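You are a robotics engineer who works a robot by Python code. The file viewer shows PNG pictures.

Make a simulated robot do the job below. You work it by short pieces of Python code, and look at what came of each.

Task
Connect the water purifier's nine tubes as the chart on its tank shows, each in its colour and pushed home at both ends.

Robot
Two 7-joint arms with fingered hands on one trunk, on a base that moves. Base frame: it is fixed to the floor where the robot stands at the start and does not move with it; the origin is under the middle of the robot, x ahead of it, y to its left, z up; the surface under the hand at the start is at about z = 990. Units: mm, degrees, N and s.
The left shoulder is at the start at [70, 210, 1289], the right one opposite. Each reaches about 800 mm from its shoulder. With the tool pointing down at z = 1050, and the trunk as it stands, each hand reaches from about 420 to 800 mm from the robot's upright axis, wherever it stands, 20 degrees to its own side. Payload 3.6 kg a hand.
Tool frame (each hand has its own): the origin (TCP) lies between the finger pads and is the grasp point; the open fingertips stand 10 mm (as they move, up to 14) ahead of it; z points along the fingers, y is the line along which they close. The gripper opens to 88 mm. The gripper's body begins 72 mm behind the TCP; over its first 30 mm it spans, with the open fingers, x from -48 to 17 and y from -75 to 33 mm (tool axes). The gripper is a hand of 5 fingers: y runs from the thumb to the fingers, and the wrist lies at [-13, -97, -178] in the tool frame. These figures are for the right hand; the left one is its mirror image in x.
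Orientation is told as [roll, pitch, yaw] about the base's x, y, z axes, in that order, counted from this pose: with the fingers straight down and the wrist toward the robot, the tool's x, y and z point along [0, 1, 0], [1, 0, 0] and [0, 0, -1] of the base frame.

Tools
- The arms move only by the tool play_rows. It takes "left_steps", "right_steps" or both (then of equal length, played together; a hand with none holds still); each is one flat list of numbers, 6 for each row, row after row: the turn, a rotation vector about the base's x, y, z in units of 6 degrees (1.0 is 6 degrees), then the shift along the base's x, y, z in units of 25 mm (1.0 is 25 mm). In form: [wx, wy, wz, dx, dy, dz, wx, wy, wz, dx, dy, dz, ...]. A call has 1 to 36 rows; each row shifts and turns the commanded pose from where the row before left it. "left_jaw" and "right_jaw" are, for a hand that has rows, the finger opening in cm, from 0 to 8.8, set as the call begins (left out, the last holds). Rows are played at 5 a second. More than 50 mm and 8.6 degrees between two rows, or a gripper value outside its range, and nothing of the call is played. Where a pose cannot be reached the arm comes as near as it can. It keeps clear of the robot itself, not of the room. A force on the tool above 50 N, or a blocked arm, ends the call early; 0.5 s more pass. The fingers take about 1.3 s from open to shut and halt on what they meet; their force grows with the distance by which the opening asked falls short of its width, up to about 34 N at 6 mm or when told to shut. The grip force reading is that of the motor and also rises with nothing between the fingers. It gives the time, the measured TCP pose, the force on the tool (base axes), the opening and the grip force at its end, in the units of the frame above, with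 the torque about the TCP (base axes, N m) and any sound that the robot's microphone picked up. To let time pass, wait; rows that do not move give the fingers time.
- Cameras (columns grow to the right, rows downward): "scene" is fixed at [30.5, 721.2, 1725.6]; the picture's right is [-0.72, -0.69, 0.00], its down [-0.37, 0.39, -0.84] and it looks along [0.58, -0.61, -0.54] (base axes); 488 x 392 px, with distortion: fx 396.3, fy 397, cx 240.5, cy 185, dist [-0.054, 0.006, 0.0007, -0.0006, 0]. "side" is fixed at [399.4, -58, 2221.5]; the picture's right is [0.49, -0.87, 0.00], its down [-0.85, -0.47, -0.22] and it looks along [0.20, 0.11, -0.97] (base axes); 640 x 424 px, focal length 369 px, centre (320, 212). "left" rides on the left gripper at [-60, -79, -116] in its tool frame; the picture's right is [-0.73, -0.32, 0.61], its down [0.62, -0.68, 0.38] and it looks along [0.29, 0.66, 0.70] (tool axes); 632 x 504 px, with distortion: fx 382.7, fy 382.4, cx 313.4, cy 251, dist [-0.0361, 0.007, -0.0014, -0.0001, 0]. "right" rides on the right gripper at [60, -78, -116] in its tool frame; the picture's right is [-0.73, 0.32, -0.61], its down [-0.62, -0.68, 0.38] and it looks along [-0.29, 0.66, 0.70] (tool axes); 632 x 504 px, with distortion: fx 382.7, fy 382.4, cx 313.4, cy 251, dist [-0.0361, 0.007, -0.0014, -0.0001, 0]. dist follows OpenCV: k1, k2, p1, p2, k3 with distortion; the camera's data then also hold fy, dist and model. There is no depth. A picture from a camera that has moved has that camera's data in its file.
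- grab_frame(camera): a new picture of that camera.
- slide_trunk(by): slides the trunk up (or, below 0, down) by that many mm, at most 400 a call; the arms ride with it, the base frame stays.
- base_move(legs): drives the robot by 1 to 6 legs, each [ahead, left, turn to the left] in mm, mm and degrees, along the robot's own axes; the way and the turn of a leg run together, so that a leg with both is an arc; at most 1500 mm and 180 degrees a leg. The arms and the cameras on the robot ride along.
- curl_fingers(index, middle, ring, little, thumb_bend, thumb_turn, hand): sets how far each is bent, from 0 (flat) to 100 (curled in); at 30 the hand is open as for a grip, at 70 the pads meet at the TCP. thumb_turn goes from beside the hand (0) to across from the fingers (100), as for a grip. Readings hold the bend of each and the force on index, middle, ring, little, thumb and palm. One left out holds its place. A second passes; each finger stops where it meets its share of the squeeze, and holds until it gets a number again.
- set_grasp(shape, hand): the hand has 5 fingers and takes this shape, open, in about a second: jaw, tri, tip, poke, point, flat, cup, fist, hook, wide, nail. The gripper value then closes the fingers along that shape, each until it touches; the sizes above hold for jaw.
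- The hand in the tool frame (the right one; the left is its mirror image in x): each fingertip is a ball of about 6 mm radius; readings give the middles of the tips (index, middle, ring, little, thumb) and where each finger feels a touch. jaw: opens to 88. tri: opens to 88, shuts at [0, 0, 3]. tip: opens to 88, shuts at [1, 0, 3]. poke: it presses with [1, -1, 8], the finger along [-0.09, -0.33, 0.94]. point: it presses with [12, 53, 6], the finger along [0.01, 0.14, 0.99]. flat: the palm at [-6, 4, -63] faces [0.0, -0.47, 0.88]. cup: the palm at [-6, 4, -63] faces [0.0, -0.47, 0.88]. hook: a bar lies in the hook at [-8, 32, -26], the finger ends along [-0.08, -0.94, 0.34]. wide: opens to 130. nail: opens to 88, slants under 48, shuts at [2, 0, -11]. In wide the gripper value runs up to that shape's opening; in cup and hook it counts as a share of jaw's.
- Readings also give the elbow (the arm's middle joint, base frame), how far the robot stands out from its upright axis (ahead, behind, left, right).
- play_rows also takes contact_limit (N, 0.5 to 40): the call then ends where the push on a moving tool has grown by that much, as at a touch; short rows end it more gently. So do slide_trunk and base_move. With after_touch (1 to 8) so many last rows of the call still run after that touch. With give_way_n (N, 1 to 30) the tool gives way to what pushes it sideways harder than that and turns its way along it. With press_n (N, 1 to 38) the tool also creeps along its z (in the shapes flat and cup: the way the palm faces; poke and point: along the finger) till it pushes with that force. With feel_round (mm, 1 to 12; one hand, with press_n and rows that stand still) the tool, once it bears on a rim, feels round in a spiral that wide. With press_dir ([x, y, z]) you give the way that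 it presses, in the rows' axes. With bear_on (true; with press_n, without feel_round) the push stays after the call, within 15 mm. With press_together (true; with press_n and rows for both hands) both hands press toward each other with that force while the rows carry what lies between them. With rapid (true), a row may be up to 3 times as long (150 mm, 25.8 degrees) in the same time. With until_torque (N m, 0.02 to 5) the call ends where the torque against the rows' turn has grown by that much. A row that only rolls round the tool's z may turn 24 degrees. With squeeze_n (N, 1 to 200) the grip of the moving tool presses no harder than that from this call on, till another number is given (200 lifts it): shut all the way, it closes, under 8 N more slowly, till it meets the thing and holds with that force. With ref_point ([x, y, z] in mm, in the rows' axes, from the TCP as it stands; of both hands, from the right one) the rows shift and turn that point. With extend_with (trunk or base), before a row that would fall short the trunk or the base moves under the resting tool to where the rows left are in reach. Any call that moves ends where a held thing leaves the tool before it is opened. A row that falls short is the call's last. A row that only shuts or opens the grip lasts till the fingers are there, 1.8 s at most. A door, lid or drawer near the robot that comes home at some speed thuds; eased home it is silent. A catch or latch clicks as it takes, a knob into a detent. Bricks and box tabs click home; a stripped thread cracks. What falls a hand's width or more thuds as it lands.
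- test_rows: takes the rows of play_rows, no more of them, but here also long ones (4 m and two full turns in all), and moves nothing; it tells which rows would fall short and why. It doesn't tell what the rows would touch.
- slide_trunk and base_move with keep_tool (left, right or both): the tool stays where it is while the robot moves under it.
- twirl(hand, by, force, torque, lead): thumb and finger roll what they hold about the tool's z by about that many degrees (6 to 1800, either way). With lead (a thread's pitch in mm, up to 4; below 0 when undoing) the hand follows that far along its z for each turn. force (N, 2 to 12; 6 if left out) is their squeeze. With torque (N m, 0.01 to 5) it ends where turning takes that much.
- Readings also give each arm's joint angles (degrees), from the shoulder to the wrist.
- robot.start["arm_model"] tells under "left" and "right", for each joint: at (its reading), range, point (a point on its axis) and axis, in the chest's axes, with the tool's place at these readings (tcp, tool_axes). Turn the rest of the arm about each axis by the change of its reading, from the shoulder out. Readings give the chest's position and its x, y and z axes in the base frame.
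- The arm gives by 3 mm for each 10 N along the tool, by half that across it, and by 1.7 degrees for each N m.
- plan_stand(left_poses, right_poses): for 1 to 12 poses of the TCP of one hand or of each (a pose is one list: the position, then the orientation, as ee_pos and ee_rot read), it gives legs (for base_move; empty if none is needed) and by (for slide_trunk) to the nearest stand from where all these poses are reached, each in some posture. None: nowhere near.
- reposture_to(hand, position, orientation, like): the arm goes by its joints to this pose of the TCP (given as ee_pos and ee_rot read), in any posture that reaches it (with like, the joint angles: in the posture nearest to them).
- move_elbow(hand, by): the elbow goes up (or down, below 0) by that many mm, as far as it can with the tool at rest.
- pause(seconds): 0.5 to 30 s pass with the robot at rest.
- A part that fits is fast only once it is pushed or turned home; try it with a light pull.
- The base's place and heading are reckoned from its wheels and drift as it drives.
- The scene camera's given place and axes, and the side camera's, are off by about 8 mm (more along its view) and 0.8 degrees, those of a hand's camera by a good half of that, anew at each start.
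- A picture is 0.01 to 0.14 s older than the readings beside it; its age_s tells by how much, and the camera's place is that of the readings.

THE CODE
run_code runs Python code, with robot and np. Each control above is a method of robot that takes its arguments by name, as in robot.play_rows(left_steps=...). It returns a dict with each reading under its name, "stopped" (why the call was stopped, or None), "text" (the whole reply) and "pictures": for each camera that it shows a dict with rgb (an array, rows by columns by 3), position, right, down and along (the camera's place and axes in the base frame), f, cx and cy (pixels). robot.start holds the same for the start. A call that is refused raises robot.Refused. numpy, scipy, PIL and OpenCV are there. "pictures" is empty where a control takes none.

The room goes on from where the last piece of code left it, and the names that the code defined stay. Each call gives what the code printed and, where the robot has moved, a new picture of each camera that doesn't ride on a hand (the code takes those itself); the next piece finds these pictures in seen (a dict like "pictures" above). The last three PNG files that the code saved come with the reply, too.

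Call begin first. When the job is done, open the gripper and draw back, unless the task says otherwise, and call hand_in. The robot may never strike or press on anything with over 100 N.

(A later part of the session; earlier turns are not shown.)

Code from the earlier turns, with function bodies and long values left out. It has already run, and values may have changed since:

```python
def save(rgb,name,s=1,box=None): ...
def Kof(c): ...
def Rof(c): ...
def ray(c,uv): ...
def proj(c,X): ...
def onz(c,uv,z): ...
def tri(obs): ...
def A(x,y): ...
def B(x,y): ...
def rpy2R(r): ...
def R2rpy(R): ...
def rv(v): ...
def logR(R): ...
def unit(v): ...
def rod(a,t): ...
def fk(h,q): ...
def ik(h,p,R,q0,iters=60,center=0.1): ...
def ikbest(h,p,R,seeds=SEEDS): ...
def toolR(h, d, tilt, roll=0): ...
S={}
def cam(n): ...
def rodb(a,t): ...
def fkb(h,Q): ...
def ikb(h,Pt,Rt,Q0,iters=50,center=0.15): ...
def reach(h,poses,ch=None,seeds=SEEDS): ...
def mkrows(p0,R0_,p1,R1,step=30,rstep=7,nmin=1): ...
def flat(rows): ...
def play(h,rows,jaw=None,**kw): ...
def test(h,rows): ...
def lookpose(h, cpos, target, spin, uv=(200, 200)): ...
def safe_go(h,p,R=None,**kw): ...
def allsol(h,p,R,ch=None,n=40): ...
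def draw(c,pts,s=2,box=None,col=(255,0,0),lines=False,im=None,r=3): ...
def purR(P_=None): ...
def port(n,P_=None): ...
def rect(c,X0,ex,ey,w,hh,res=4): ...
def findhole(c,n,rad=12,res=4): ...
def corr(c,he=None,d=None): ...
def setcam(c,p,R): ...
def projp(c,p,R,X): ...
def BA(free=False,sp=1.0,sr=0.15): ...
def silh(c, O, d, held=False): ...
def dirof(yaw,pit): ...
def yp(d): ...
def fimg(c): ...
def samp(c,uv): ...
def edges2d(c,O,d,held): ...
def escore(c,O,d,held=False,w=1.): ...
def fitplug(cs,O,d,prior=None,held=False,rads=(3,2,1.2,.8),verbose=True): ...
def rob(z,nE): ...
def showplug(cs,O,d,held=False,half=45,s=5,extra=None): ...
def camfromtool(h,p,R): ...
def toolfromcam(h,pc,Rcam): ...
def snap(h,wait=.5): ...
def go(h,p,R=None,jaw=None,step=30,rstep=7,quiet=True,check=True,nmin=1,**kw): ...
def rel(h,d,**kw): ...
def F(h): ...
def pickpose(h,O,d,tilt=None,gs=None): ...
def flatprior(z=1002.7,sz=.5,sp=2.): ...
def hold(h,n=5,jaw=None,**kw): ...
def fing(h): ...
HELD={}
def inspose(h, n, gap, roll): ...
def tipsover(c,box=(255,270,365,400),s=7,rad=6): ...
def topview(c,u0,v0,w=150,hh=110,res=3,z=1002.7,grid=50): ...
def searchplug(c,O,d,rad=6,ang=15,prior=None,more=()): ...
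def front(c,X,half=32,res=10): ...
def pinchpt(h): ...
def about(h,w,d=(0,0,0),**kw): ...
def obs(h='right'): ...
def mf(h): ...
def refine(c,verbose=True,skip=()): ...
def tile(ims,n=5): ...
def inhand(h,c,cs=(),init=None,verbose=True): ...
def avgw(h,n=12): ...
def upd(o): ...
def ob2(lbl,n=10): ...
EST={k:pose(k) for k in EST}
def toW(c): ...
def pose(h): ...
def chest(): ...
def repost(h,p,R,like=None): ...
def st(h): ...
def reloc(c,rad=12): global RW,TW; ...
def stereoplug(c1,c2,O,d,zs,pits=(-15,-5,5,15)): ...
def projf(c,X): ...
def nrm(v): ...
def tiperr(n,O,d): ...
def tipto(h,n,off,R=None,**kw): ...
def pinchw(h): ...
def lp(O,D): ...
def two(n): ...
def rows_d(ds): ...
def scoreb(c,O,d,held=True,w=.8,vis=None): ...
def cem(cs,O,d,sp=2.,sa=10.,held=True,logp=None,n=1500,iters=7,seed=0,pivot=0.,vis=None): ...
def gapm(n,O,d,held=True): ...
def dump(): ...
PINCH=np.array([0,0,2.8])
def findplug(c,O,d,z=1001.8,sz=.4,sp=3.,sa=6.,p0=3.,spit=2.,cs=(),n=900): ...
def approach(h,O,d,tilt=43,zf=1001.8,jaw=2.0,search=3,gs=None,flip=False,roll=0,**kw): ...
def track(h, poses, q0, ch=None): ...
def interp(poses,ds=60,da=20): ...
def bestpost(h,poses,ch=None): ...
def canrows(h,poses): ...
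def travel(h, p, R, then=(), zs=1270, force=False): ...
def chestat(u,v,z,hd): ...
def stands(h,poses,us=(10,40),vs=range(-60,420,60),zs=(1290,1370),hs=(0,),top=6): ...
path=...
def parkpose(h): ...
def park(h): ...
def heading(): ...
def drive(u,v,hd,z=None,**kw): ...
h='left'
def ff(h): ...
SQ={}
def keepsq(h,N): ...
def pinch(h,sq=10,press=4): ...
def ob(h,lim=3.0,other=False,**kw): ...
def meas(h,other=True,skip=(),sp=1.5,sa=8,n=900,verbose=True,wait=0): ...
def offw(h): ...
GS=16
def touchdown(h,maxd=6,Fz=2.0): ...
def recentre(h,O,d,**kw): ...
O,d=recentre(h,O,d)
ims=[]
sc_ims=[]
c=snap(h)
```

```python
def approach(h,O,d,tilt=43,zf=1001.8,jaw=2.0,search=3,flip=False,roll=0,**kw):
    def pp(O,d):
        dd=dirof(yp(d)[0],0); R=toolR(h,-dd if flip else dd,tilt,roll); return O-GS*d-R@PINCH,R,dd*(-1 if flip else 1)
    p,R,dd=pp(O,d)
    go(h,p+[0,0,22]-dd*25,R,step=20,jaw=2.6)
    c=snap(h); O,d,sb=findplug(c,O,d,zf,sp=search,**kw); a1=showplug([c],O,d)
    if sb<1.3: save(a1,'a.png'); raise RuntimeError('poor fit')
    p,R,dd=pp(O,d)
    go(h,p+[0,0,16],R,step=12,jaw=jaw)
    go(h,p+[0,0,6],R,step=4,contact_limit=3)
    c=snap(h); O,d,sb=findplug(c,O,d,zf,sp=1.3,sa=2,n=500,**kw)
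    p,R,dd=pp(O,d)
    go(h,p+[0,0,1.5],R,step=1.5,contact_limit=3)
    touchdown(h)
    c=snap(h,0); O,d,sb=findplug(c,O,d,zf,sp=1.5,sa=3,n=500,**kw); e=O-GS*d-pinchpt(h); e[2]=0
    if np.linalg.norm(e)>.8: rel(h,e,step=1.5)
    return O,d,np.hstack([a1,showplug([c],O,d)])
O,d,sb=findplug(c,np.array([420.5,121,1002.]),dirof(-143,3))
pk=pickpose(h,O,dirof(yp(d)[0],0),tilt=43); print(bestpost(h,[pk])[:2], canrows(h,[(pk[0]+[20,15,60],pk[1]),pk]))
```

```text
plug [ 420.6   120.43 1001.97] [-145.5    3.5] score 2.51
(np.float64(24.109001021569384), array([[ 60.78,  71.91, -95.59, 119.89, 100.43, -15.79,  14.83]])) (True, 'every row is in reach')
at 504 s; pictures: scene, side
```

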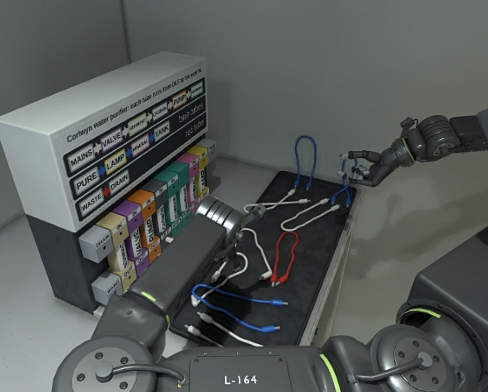

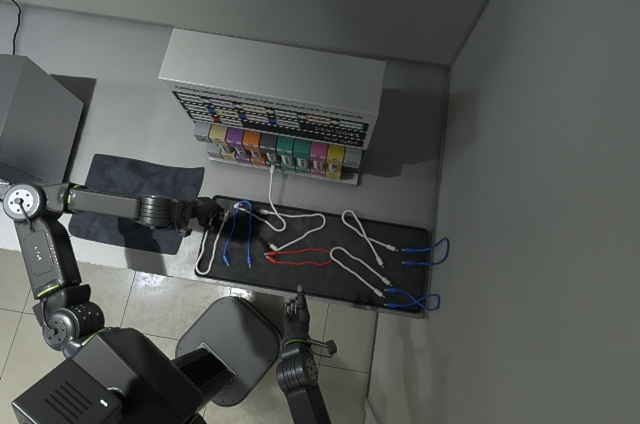

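```python
go(h,pk[0]+[20,15,60],pk[1])
O,d,im=approach(h,O,d)
ims=[];sc_ims=[]
hold(h,6,jaw=0,squeeze_n=4.5); SQ[h]=4.5; HELD.pop(h,None); fing(h)
rel(h,[0,0,12],step=6); fing(h)
try:
    ob(h)
    for dz in ([0,0,30],[10,0,30],[10,0,30]):
        rel(h,dz,step=15); ob(h); sc_ims.append(snap('right',0)['rgb'])
        if abs(HELD[h][1][1])>.25: break
except RuntimeError as e: print(str(e)[:200])
if ims: save(tile(ims,4),'a.png')
if sc_ims: save(np.hstack(sc_ims),'b.png')
```

```text
plug [ 420.98  120.89 1001.71] [-146.9    2.8] score 2.34
  plug [ 421.12  119.32 1001.86] [-147.6    3.2] score 2.23
  touch 2.7 [0.1, 0.0, 0.0, 0.1, 2.7, 0.0] [None, None, None, None, [3.6, -17.7, 9.3]] z 1002.5
  plug [ 420.89  119.98 1001.84] [-147.8    3.3] score 2.40
open 7.5 grip 4.8 ff [5.2, 0.0, 0.0, 0.0, 5.8, 0.0] tips [-1.1, 9.8, 4.2] [-0.7, -12.5, 3.0] F [0.58 0.43 2.  ]
open 8.5 grip 3.4 ff [3.8, 0.0, 0.0, 0.0, 3.9, 0.1] tips [-1.1, 9.8, 4.2] [-0.4, -11.6, 2.4] F [ 0.43 -0.58  0.  ]
  t515 tip [ 409.6   115.29 1012.36] yaw,pit [-151.2    3.6] tilt 39.5 side -3.6 s 14.7 out 1.9 dx -0.7 score 2.40 ff 3.8 3.9 F [ 0.43 -0.58  0.  ]
  t516 tip [ 409.59  113.83 1043.9 ] yaw,pit [-149.9    4.5] tilt 38.5 side -1.8 s 14.3 out 1.4 dx 0.2 score 2.36 ff 3.6 3.6 F [ 0.77 -0.81 -0.2 ]
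  t518 tip [ 419.42  113.81 1075.52] yaw,pit [-148.7    6.3] tilt 36.7 side -0.6 s 14.6 out 1.8 dx 0.2 score 1.84 ff 3.7 3.6 F [-0.33  0.55  0.5 ]
  t519 tip [ 429.28  113.96 1103.94] yaw,pit [-150.     5.7] tilt 37.4 side -1.8 s 14.6 out 2.3 dx 0.2 score 2.24 ff 3.8 3.8 F [ 0.97 -0.25 -0.4 ]
at 520 s; pictures: scene, side, a.png, b.png
```

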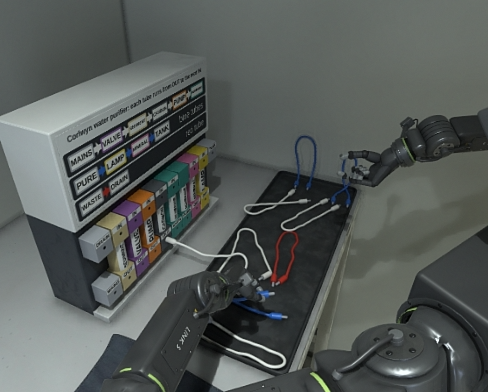

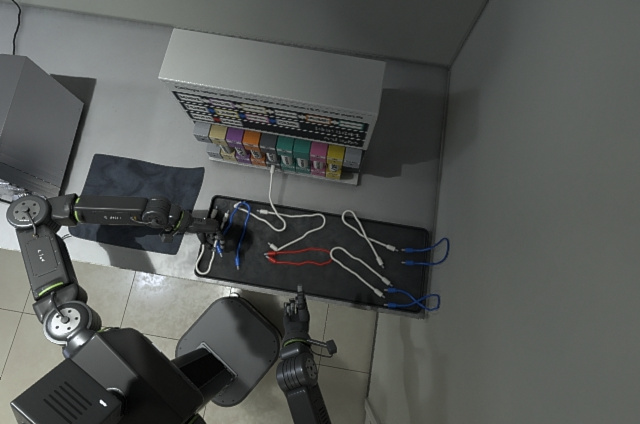

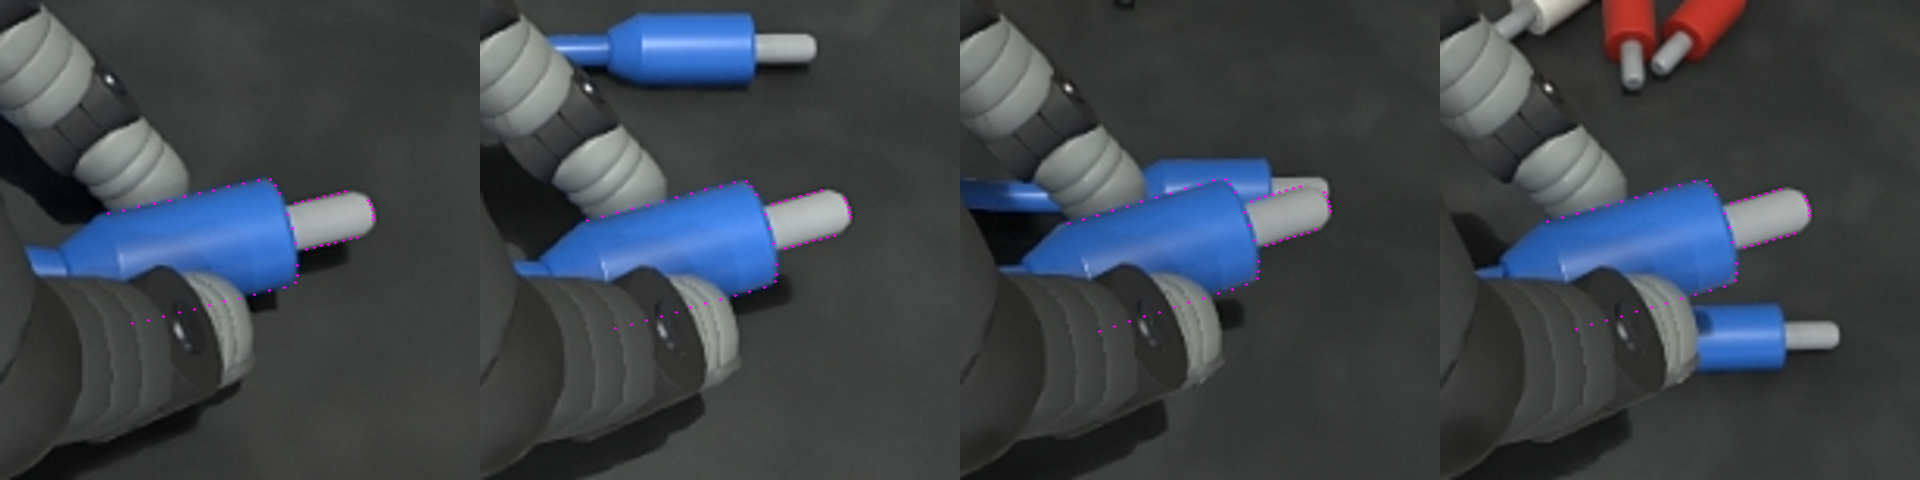

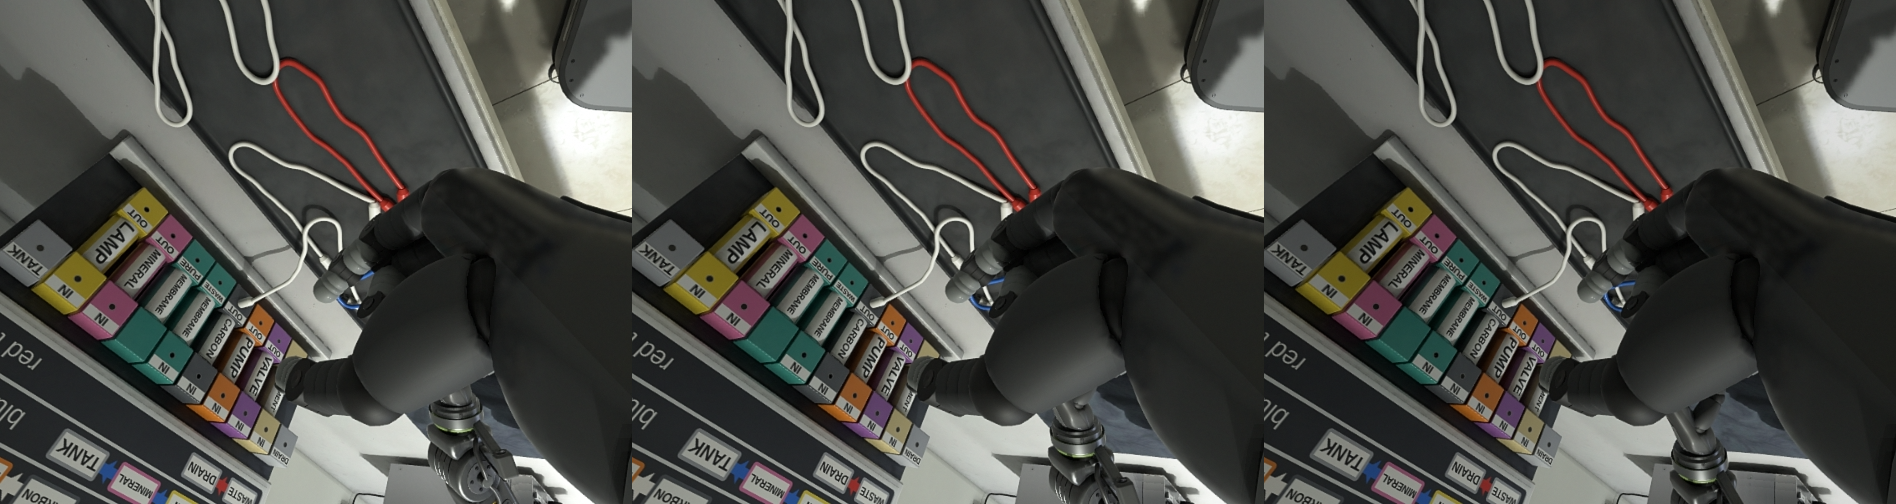

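```python
import inspect, time
h='left'
ims=[]
O,d,cs=ob(h)
print(S['text'] if 'text' in S else '')
save(cs[0]['rgb'],'a.png',1.5)
sc=cam('scene'); sd=cam('side')
save(sc['rgb'],'b.png',2); save(sd['rgb'],'c.png',2)
print(len(path), [ (np.round(p),) for p,R in path])
```

```text
t519 tip [ 429.13  114.06 1104.23] yaw,pit [-150.2    5.2] tilt 37.8 side -2.1 s 14.6 out 2.1 dx 0.2 score 2.21 ff 3.8 3.8 F [ 0.97 -0.25 -0.4 ]
time: 519.4
left_ee_pos: [385.2, 271.9, 1104.8]
left_ee_rot: [-43.0, -0.2, -38.0]
left_wrist_force: [1.0, 0.1, -0.4]
left_moment: [0.0, 0.01, 0.0]
left_opening: 8.1
left_grasp_force: 2.7
left_shape: tip
left_bend: [65.0, 97.0, 99.0, 100.0, 65.0, 100.0]
left_finger forces: [3.8, 0.1, 0.1, 0.0, 3.8, 0.0]
left_fingertips: [[-1.1, 9.8, 4.2], [7.5, -2.7, -45.8], [21.5, -5.4, -50.8], [31.2, -7.0, -55.9], [-1.3, -12.8, 3.2]]
left_touch: [[0.6, 6.7, 3.1], -, -, -, [-1.1, -7.4, 2.5]]
left_joint angles: [70.0, 76.6, -86.1, 124.2, -71.1, 30.8, -162.4]
left_elbow: [222.8, 672.0, 1287.0]
right_ee_pos: [398.3, -13.8, 1284.8]
right_ee_rot: [42.2, 89.8, -104.9]
right_wrist_force: [-0.1, 0.4, 0.2]
right_moment: [-0.01, 0.0, -0.02]
right_opening: 29.5
right_grasp_force: 0.1
right_shape: tip
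right_bend: [56.0, 93.0, 95.0, 96.0, 57.0, 100.0]
right_finger forces: [0.0, 0.1, 0.0, 0.1, 0.0, 0.1]
right_fingertips: [[0.2, 20.3, 2.9], [-8.1, -4.4, -40.4], [-20.6, -6.5, -47.0], [-30.1, -7.2, -52.4], [-0.6, -21.4, 2.1]]
right_joint angles: [132.6, 68.9, -122.2, 134.8, -96.5, 36.2, 28.1]
right_elbow: [27.3, -301.1, 1394.8]
left joints allow a turn about the tool's z of: [0.0, -150.0]
trunk travel left (down, up): [-852.0, 88.0]
robot x, y, heading: [-39.8, 212.8, -12.4]
stands out: [494.0, 267.0, 569.0, 557.0]
chest position: [-40.6, 214.3, 1317.8]
chest axes: [[0.9776, -0.2106, -0.002], [0.2106, 0.9776, -0.0002], [0.002, -0.0003, 1.0]]
10 [(array([ 472.,   75., 1004.]),), (array([ 482.,   75., 1071.]),), (array([ 492.,   75., 1137.]),), (array([ 502.,   75., 1204.]),), (array([ 531.,   42., 1218.]),), (array([ 561.,    8., 1232.]),), (array([ 590.,  -26., 1246.]),), (array([ 620.,  -60., 1260.]),), (array([ 677.,  -95., 1225.]),), (array([ 734., -129., 1191.]),)]
at 520 s; pictures: a.png, b.png, c.png
```

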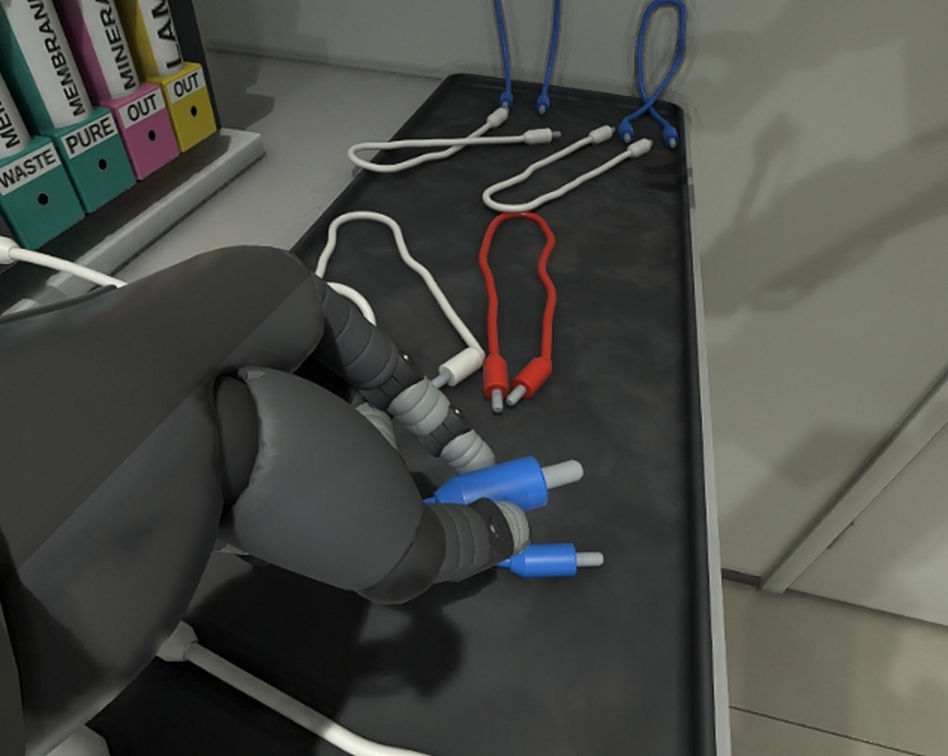

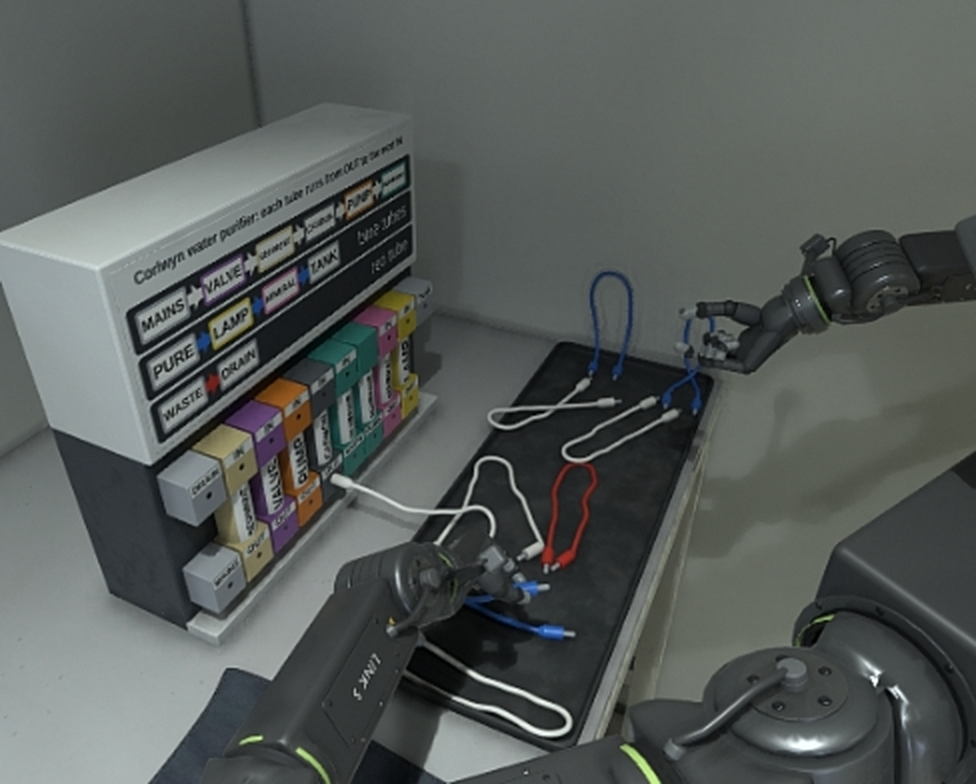

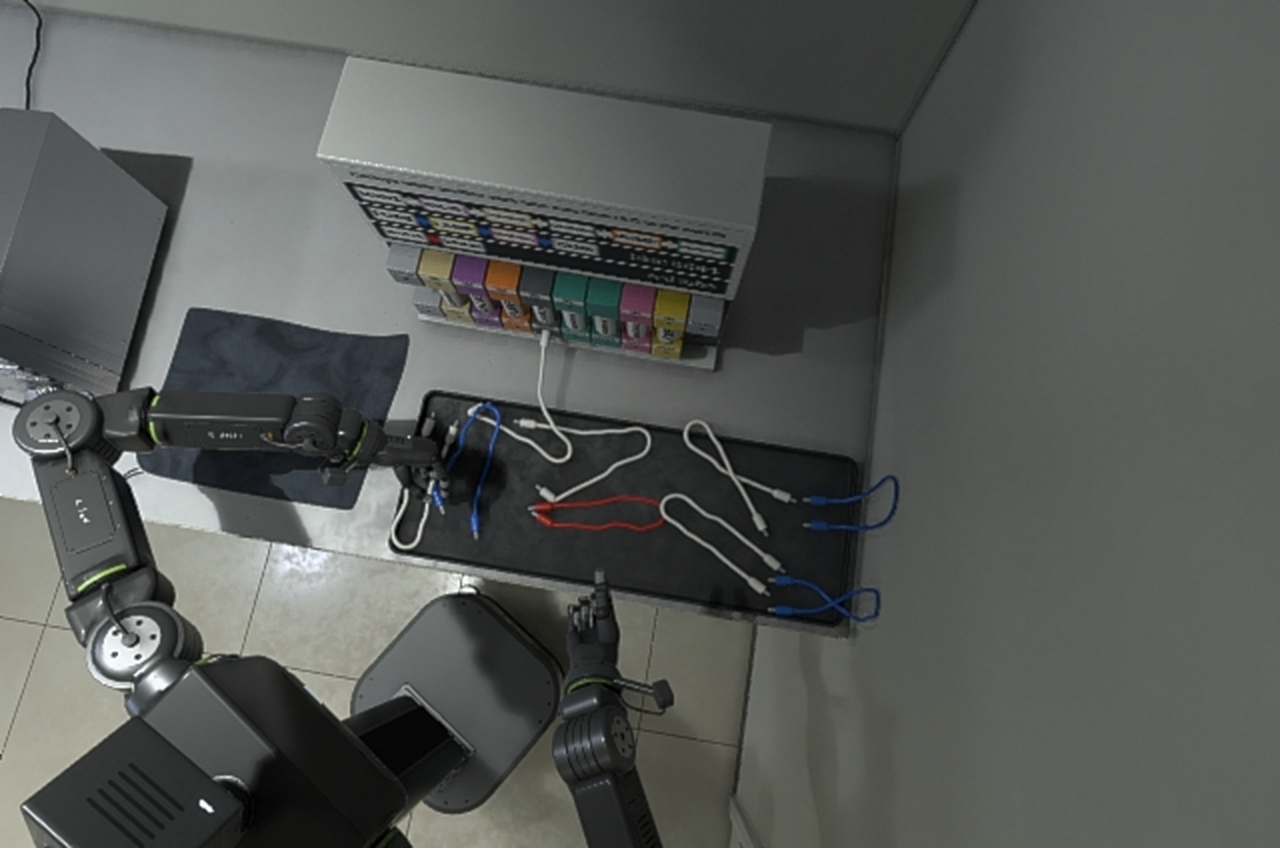

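```python
for p,R in path: print(np.round(p), np.round(yp(R@HELD['left'][1])))
ims=[]
for k in range(4):
    rel(h,[8,-8,35],step=12); O,d,cs=ob(h,3.5)
save(tile(ims,4),'a.png',.7); save(cs[0]['rgb'],'b.png',1.5)
save(cam('scene')['rgb'],'c.png',2)
```

```text
[ 472.   75. 1004.] [-146.    5.]
[ 482.   75. 1071.] [-146.    5.]
[ 492.   75. 1137.] [-146.    5.]
[ 502.   75. 1204.] [-146.    5.]
[ 531.   42. 1218.] [-120.   14.]
[ 561.    8. 1232.] [-93.  17.]
[ 590.  -26. 1246.] [-65.  13.]
[ 620.  -60. 1260.] [-40.   3.]
[ 677.  -95. 1225.] [-20.   5.]
[ 734. -129. 1191.] [0. 3.]
  t522 tip [ 436.53  106.45 1138.77] yaw,pit [-149.8    5.7] tilt 37.3 side -1.8 s 14.1 out 1.3 dx 0.2 score 2.34 ff 3.6 3.7 F [-0.5  -0.78 -0.5 ]
  t523 tip [ 445.5    97.93 1174.47] yaw,pit [-149.7    6.6] tilt 36.4 side -1.6 s 14.2 out 1.5 dx 0.2 score 2.31 ff 3.5 3.6 F [ 0.66 -0.24 -0.3 ]
  t524 tip [ 453.94   90.99 1210.14] yaw,pit [-150.6    7.7] tilt 35.4 side -2.5 s 14.0 out 1.4 dx 0.2 score 2.40 ff 3.7 3.6 F [-0.23 -1.51 -0.6 ]
  t526 tip [ 460.82   80.31 1243.56] yaw,pit [-150.    8.] tilt 35.0 side -1.9 s 14.6 out 2.3 dx 0.2 score 2.43 ff 3.6 3.7 F [ 0.84  0.55 -0.2 ]
at 526 s; pictures: scene, side, a.png, b.png, c.png
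```

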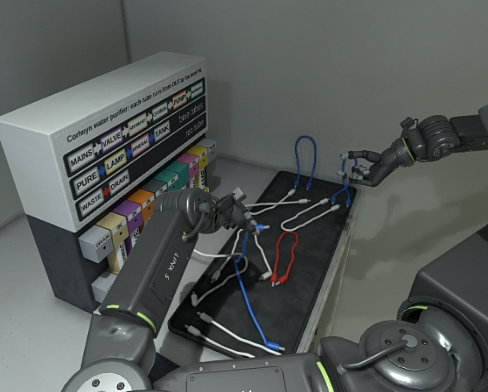

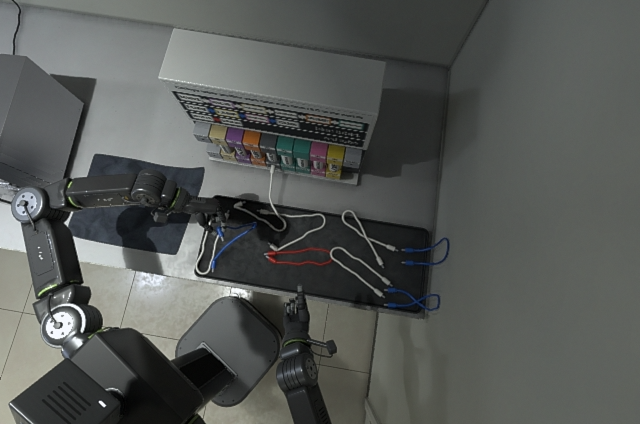

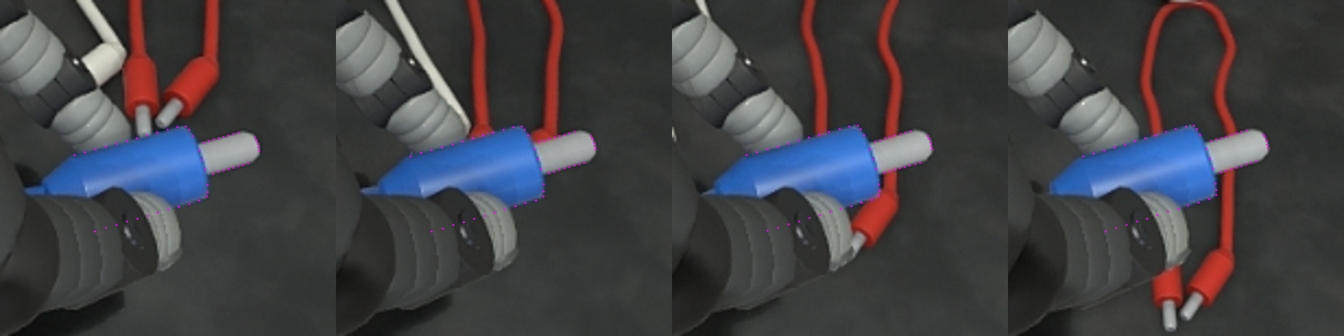

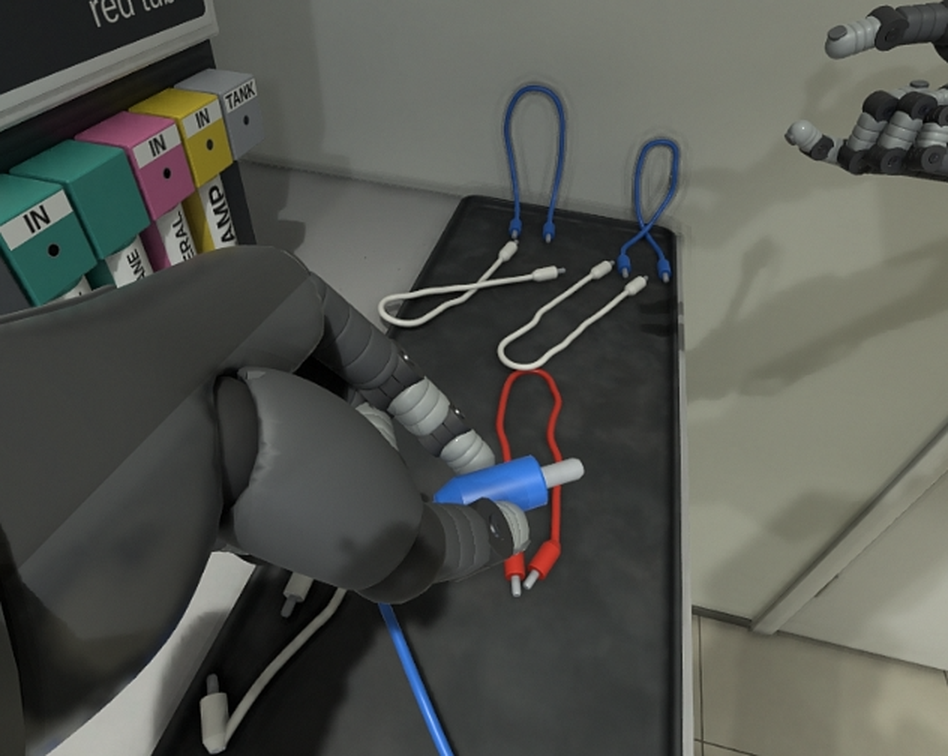

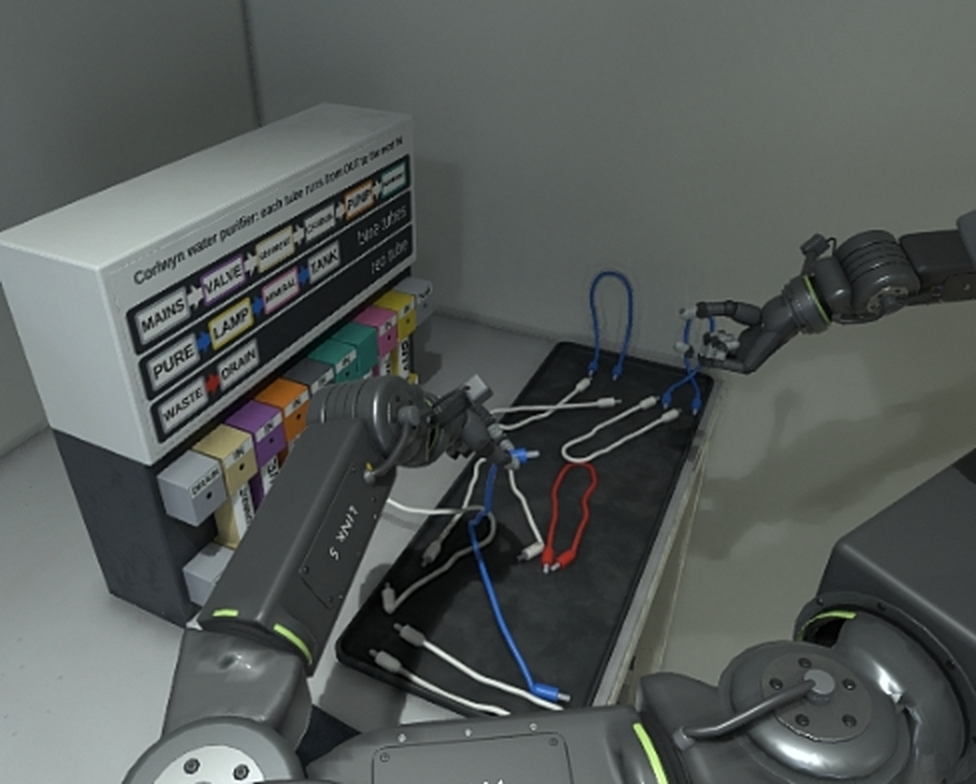

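```python
sc=cam('scene'); sd=cam('side'); cr=snap('right',0)
save(sc['rgb'],'a.png',6,(190,190,330,380)); save(sd['rgb'],'b.png',8,(185,180,305,290)); save(cr['rgb'],'c.png',1.5)
```

```text
at 526 s; pictures: a.png, b.png, c.png
```

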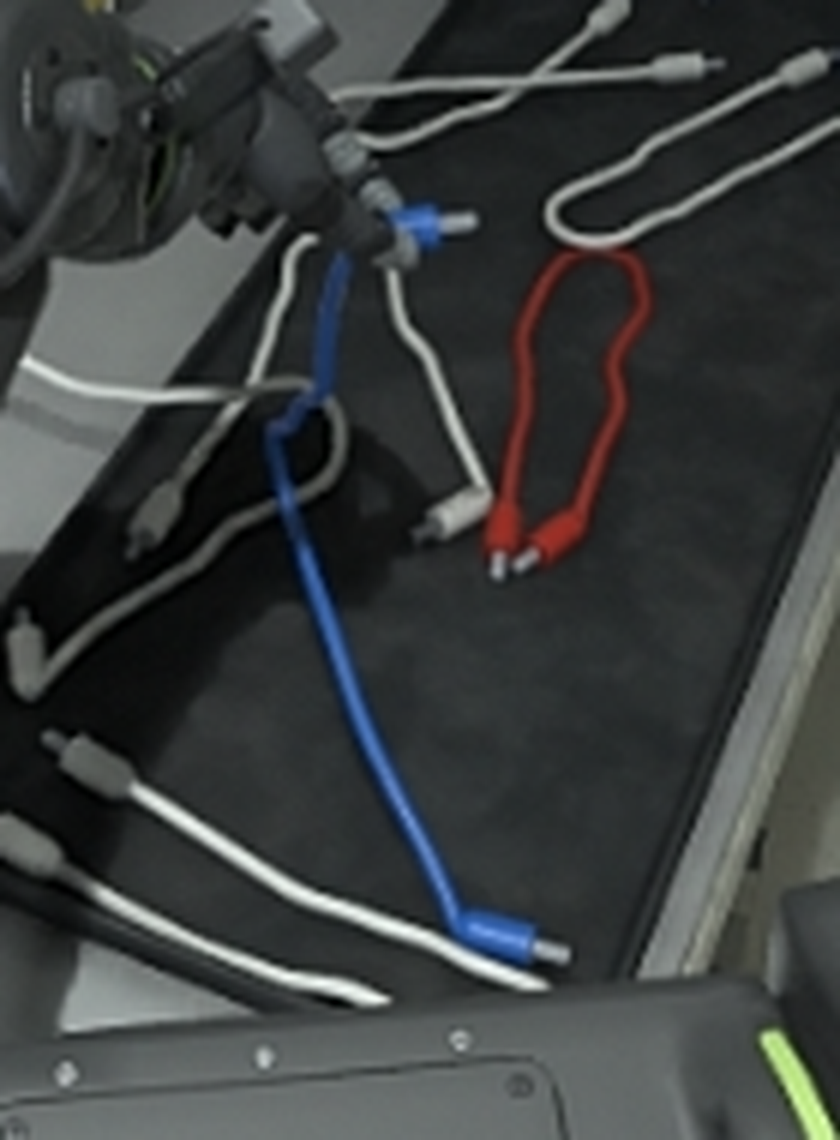

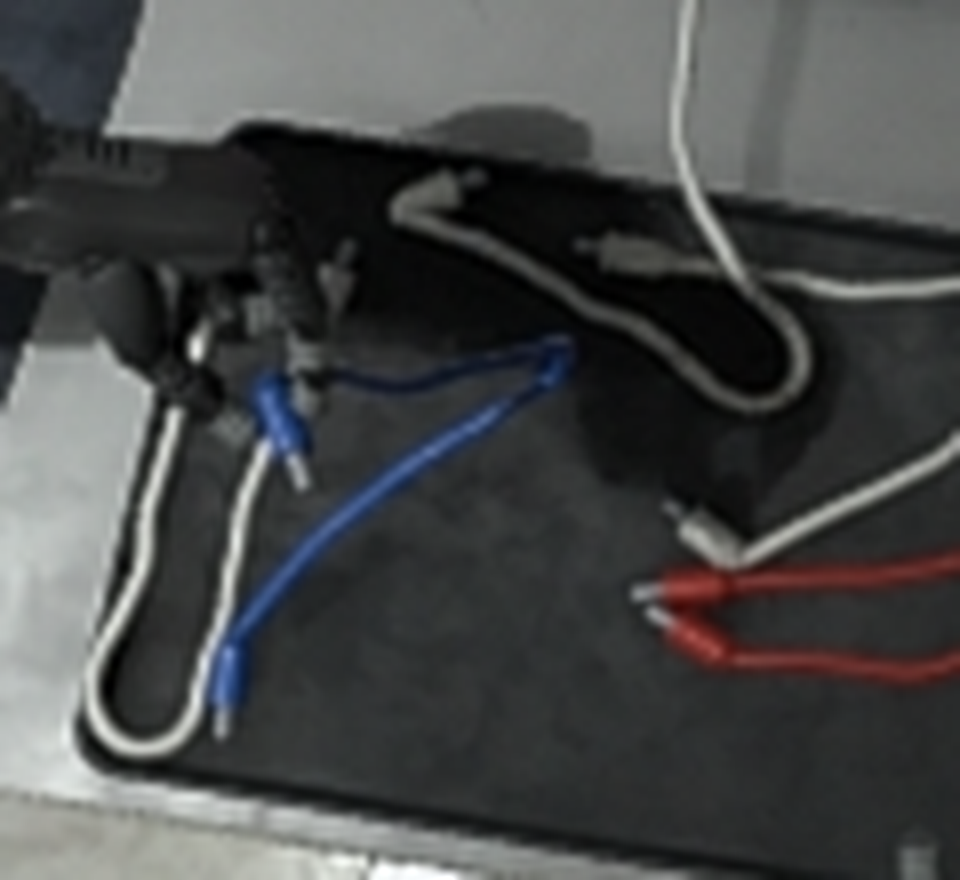

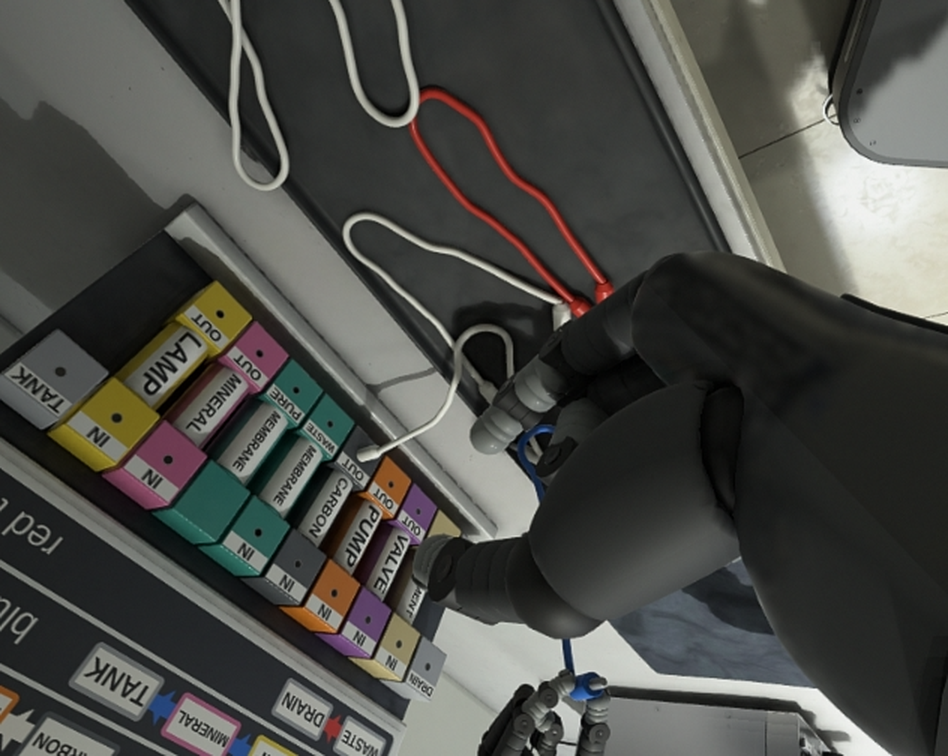

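```python
h='left'; n='T7'
def plugpose(h,X,yaw,roll,pit=0):
    # tool pose that puts the pinch point at X with the held plug at yaw/pit
    Ot,dt=HELD[h]; s=1 if h=='right' else -1; D=dirof(yaw,pit)
    R=toolR(h,D,np.degrees(np.arctan2(dt[2],s*dt[0])),roll)
    return np.array(X,float)-R@PINCH,R
q0=S[h+'_joint angles']
for roll in (45,60,75,90):
    P=[EST[h],(EST[h][0]+[0,-10,100],EST[h][1]),plugpose(h,[530,40,1360],-95,roll*.3),plugpose(h,[600,-100,1350],-30,roll*.8),plugpose(h,[650,-128,1260],-1.4,roll),inspose(h,n,20,roll),inspose(h,n,-12,roll)]
    w,Qs,Es=track(h,interp(P),[q0]); print(roll,w,np.round(Qs[-1][0]),np.round(Es[-1][0]),canrows(h,P))
for cp in ([640,-330,1260],[600,-330,1260],[560,-330,1300],[620,-300,1150],[560,-300,1150]):
    for spin in (0,90,180,270):
        p,R=lookpose('right',cp,port(n),spin); w,Q,ps=reach('right',[(p,R)]); print(cp,spin,np.round(p),np.round(w),np.round(Q[0]),np.round(ps[0][3]))
```

```text
45 [-31.64] [  99.   -4. -115.   26.  -83.   72.   -4.] [ 436.  161. 1357.] (False, 'left hand would fall short: row 27 (row 27: the arm is stretched; short by 29.0 mm and 0.0 degrees; no clear posture reaches the last pose from here; it does with the base 100.0 mm ahead and 0.0 to the left; it does with the tool turned by [-19.0, -20.0, -11.0] degrees about the base axes; with extend_with the robot looks for a place from which the rows are in reach)')
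60 [13.51] [  98.    3. -110.   33.  -85.   60.    2.] [ 457.  188. 1356.] (True, 'every row is in reach')
75 [12.97] [  97.   15. -105.   52.  -93.   46.   16.] [ 488.  243. 1350.] (True, 'every row is in reach')
90 [12.24] [  93.   22. -103.   61. -101.   31.   27.] [ 501.  278. 1332.] (True, 'every row is in reach')
[640, -330, 1260] 0 [ 732. -245. 1174.] [-227.] [  89.    1. -134.    8.   26.   80.  121.] [ 248. -146. 1295.]
[640, -330, 1260] 90 [ 656. -201. 1181.] [-138.] [ 78.   3. -46.   8. 120. -80.  34.] [ 242. -152. 1275.]
[640, -330, 1260] 180 [ 675. -182. 1265.] [-80.] [  92.    2. -131.    9. -155.  -80.  126.] [ 248. -147. 1312.]
[640, -330, 1260] 270 [ 751. -226. 1258.] [-182.] [  88.   -1.  -55.    7.  130.  -80. -137.] [ 256. -134. 1328.]
[600, -330, 1260] 0 [ 704. -257. 1177.] [-180.] [ 81.   5. -59.   9. 134. -79. -52.] [ 240. -158. 1289.]
[600, -330, 1260] 90 [ 635. -203. 1184.] [-84.] [ 76.   5. -38.  10. 113. -80.  37.] [ 233. -164. 1270.]
[600, -330, 1260] 180 [ 655. -189. 1268.] [-34.] [ 88.   2. -85.   4. -19.  80. -50.] [ 251. -142. 1313.]
[600, -330, 1260] 270 [ 724. -242. 1261.] [-135.] [  89.    0.  -53.    4.  128.  -80. -136.] [ 253. -139. 1334.]
[560, -330, 1300] 0 [ 666. -276. 1205.] [-133.] [ 86.   4. -55.   3. 124. -80. -48.] [ 242. -158. 1317.]
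[560, -330, 1300] 90 [ 604. -214. 1212.] [-37.] [  75.   14.  -48.   26.  -63.   75. -131.] [ 206. -197. 1264.]
[560, -330, 1300] 180 [ 631. -196. 1293.] [16.] [  97.   15. -108.   31.   -4.   65.  -43.] [ 208. -201. 1351.]
[560, -330, 1300] 270 [ 693. -258. 1286.] [-103.] [ 94.   1. -54.   3. -59.  80.  50.] [ 249. -142. 1357.]
[620, -300, 1150] 0 [ 740. -208. 1129.] [-209.] [ 70.  -0. -37.  10. 139. -76. -64.] [ 242. -135. 1236.]
[620, -300, 1150] 90 [ 669. -157. 1137.] [-129.] [  70.   -2. -100.    3. -160.  -80.   18.] [ 243. -115. 1214.]
[620, -300, 1150] 180 [ 665. -174. 1222.] [-54.] [ 75.  -1. -54.   3. -23.  80. -65.] [ 251. -129. 1258.]
[620, -300, 1150] 270 [ 736. -226. 1215.] [-142.] [ 81.   1. -85.   3.   4.  80.  30.] [ 251. -136. 1277.]
[560, -300, 1150] 0 [ 694. -233. 1125.] [-149.] [  76.    2. -122.    4.   43.   77.  110.] [ 237. -140. 1232.]
[560, -300, 1150] 90 [ 635. -169. 1132.] [-69.] [  66.   -1.  -27.    3.  -48.   78. -164.] [ 237. -132. 1220.]
[560, -300, 1150] 180 [ 630. -183. 1219.] [22.] [ 68.  15. -64.  35. -12.  59. -65.] [ 194. -191. 1217.]
[560, -300, 1150] 270 [ 689. -248. 1211.] [-75.] [ 80.   4. -82.   3.   2.  74.  28.] [ 244. -148. 1274.]
at 526 s; pictures: scene, side
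```

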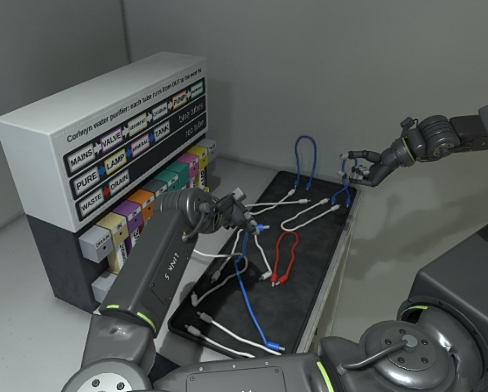

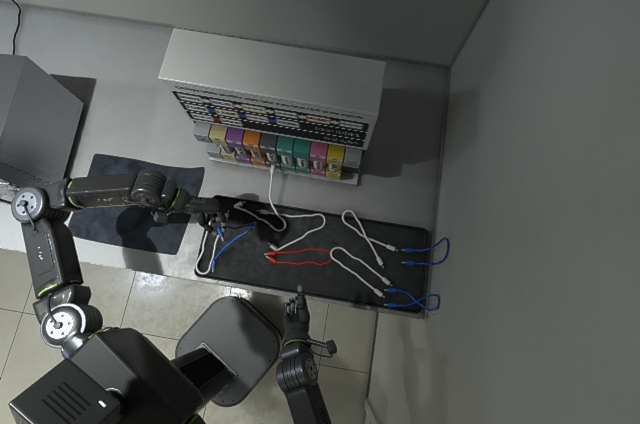

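```python
for cp in ([500,-390,1270],[480,-400,1250],[520,-400,1220]):
    p,R=lookpose('right',cp,port(n),180); w,Q,ps=reach('right',[(p,R)]); print(cp,np.round(p),np.round(w),np.round(Q[0]),np.round(ps[0][3]),canrows('right',[(p,R)]))
p,R=lookpose('right',[500,-390,1270],port(n),180)
go('right',p,R,step=35)
def carry(h,P,ds=45,da=14,lim=3.8,step=12,rstep=3.5):
    for p,R in interp([EST[h]]+list(P),ds,da)[1:]:
        go(h,p,R,step=step,rstep=rstep,check=False); O,d,cs=ob(h,lim,n=500)
    return O,d,cs
ims=[]
O,d,cs=carry(h,[(EST[h][0]+[10,-20,100],EST[h][1]),plugpose(h,[530,40,1360],-95,22)])
save(tile(ims,4),'a.png',.6); save(cs[0]['rgb'],'b.png',1.5); save(cam('scene')['rgb'],'c.png',2)
```

```text
[500, -390, 1270] [ 572. -257. 1286.] [15.] [ 91.  30. -96.  43.  -6.  66. -49.] [ 149. -253. 1324.] (True, 'every row is in reach')
[480, -400, 1250] [ 554. -269. 1275.] [17.] [ 87.  35. -90.  48.  -7.  64. -50.] [ 126. -266. 1305.] (True, 'every row is in reach')
[520, -400, 1220] [ 581. -266. 1256.] [-9.] [ 84.  19. -91.  20.  -2.  80. -56.] [ 193. -216. 1288.] (False, 'right hand would fall short: row 7 (row 7: joint 6 at its end (1 is at the shoulder); short by 5.0 mm and 1.0 degrees; no clear posture reaches the last pose from here; it does with the base 100.0 mm ahead and 0.0 to the left; it does with the tool turned by [9.0, 9.0, -27.0] degrees about the base axes; with extend_with the robot looks for a place from which the rows are in reach)')
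  t529 tip [ 465.15   74.88 1277.66] yaw,pit [-150.6    9.7] tilt 33.4 side -2.5 s 14.5 out 2.0 dx 0.2 score 2.35 ff 3.5 3.6 F [-0.03  0.22 -0.8 ]
  t530 tip [ 468.1    68.62 1311.58] yaw,pit [-150.1   10.1] tilt 32.6 side -2.0 s 14.1 out 1.7 dx 0.2 score 2.33 ff 3.5 3.6 F [-0.26 -0.12  0.2 ]
  t532 tip [ 471.97   60.31 1344.96] yaw,pit [-149.6   13.1] tilt 30.0 side -1.5 s 14.4 out 2.2 dx 0.2 score 2.41 ff 3.4 3.5 F [ 0.26 -0.73 -0.2 ]
  t533 tip [ 480.46   48.68 1351.87] yaw,pit [-139.2   14.7] tilt 28.6 side -2.7 s 14.2 out 2.3 dx 0.2 score 2.29 ff 3.5 3.5 F [-0.39  0.68 -0.7 ]
  t536 tip [ 489.82   39.52 1354.12] yaw,pit [-128.3   13.8] tilt 28.7 side -2.8 s 14.1 out 1.6 dx 0.2 score 1.91 ff 3.6 3.5 F [-0.16 -0.15 -0.6 ]
  t538 tip [ 501.8    29.87 1358.08] yaw,pit [-116.9   13.6] tilt 28.0 side -2.9 s 14.3 out 1.8 dx 0.2 score 1.89 ff 3.6 3.5 F [ 0.26 -0.73  0.  ]
  t540 tip [ 514.13   20.31 1360.14] yaw,pit [-106.    12.5] tilt 26.1 side -3.8 s 14.4 out 1.8 dx 0.2 score 2.31 ff 3.6 3.5 F [ 0.3  -0.64 -1.4 ]
  t542 tip [ 525.28   12.17 1364.83] yaw,pit [-92.7  12.9] tilt 22.2 side -2.6 s 14.4 out 2.3 dx 0.2 score 2.20 ff 3.4 3.0 F [ 0.29  0.21 -1.  ]
at 544 s; pictures: scene, side, a.png, b.png, c.png
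```

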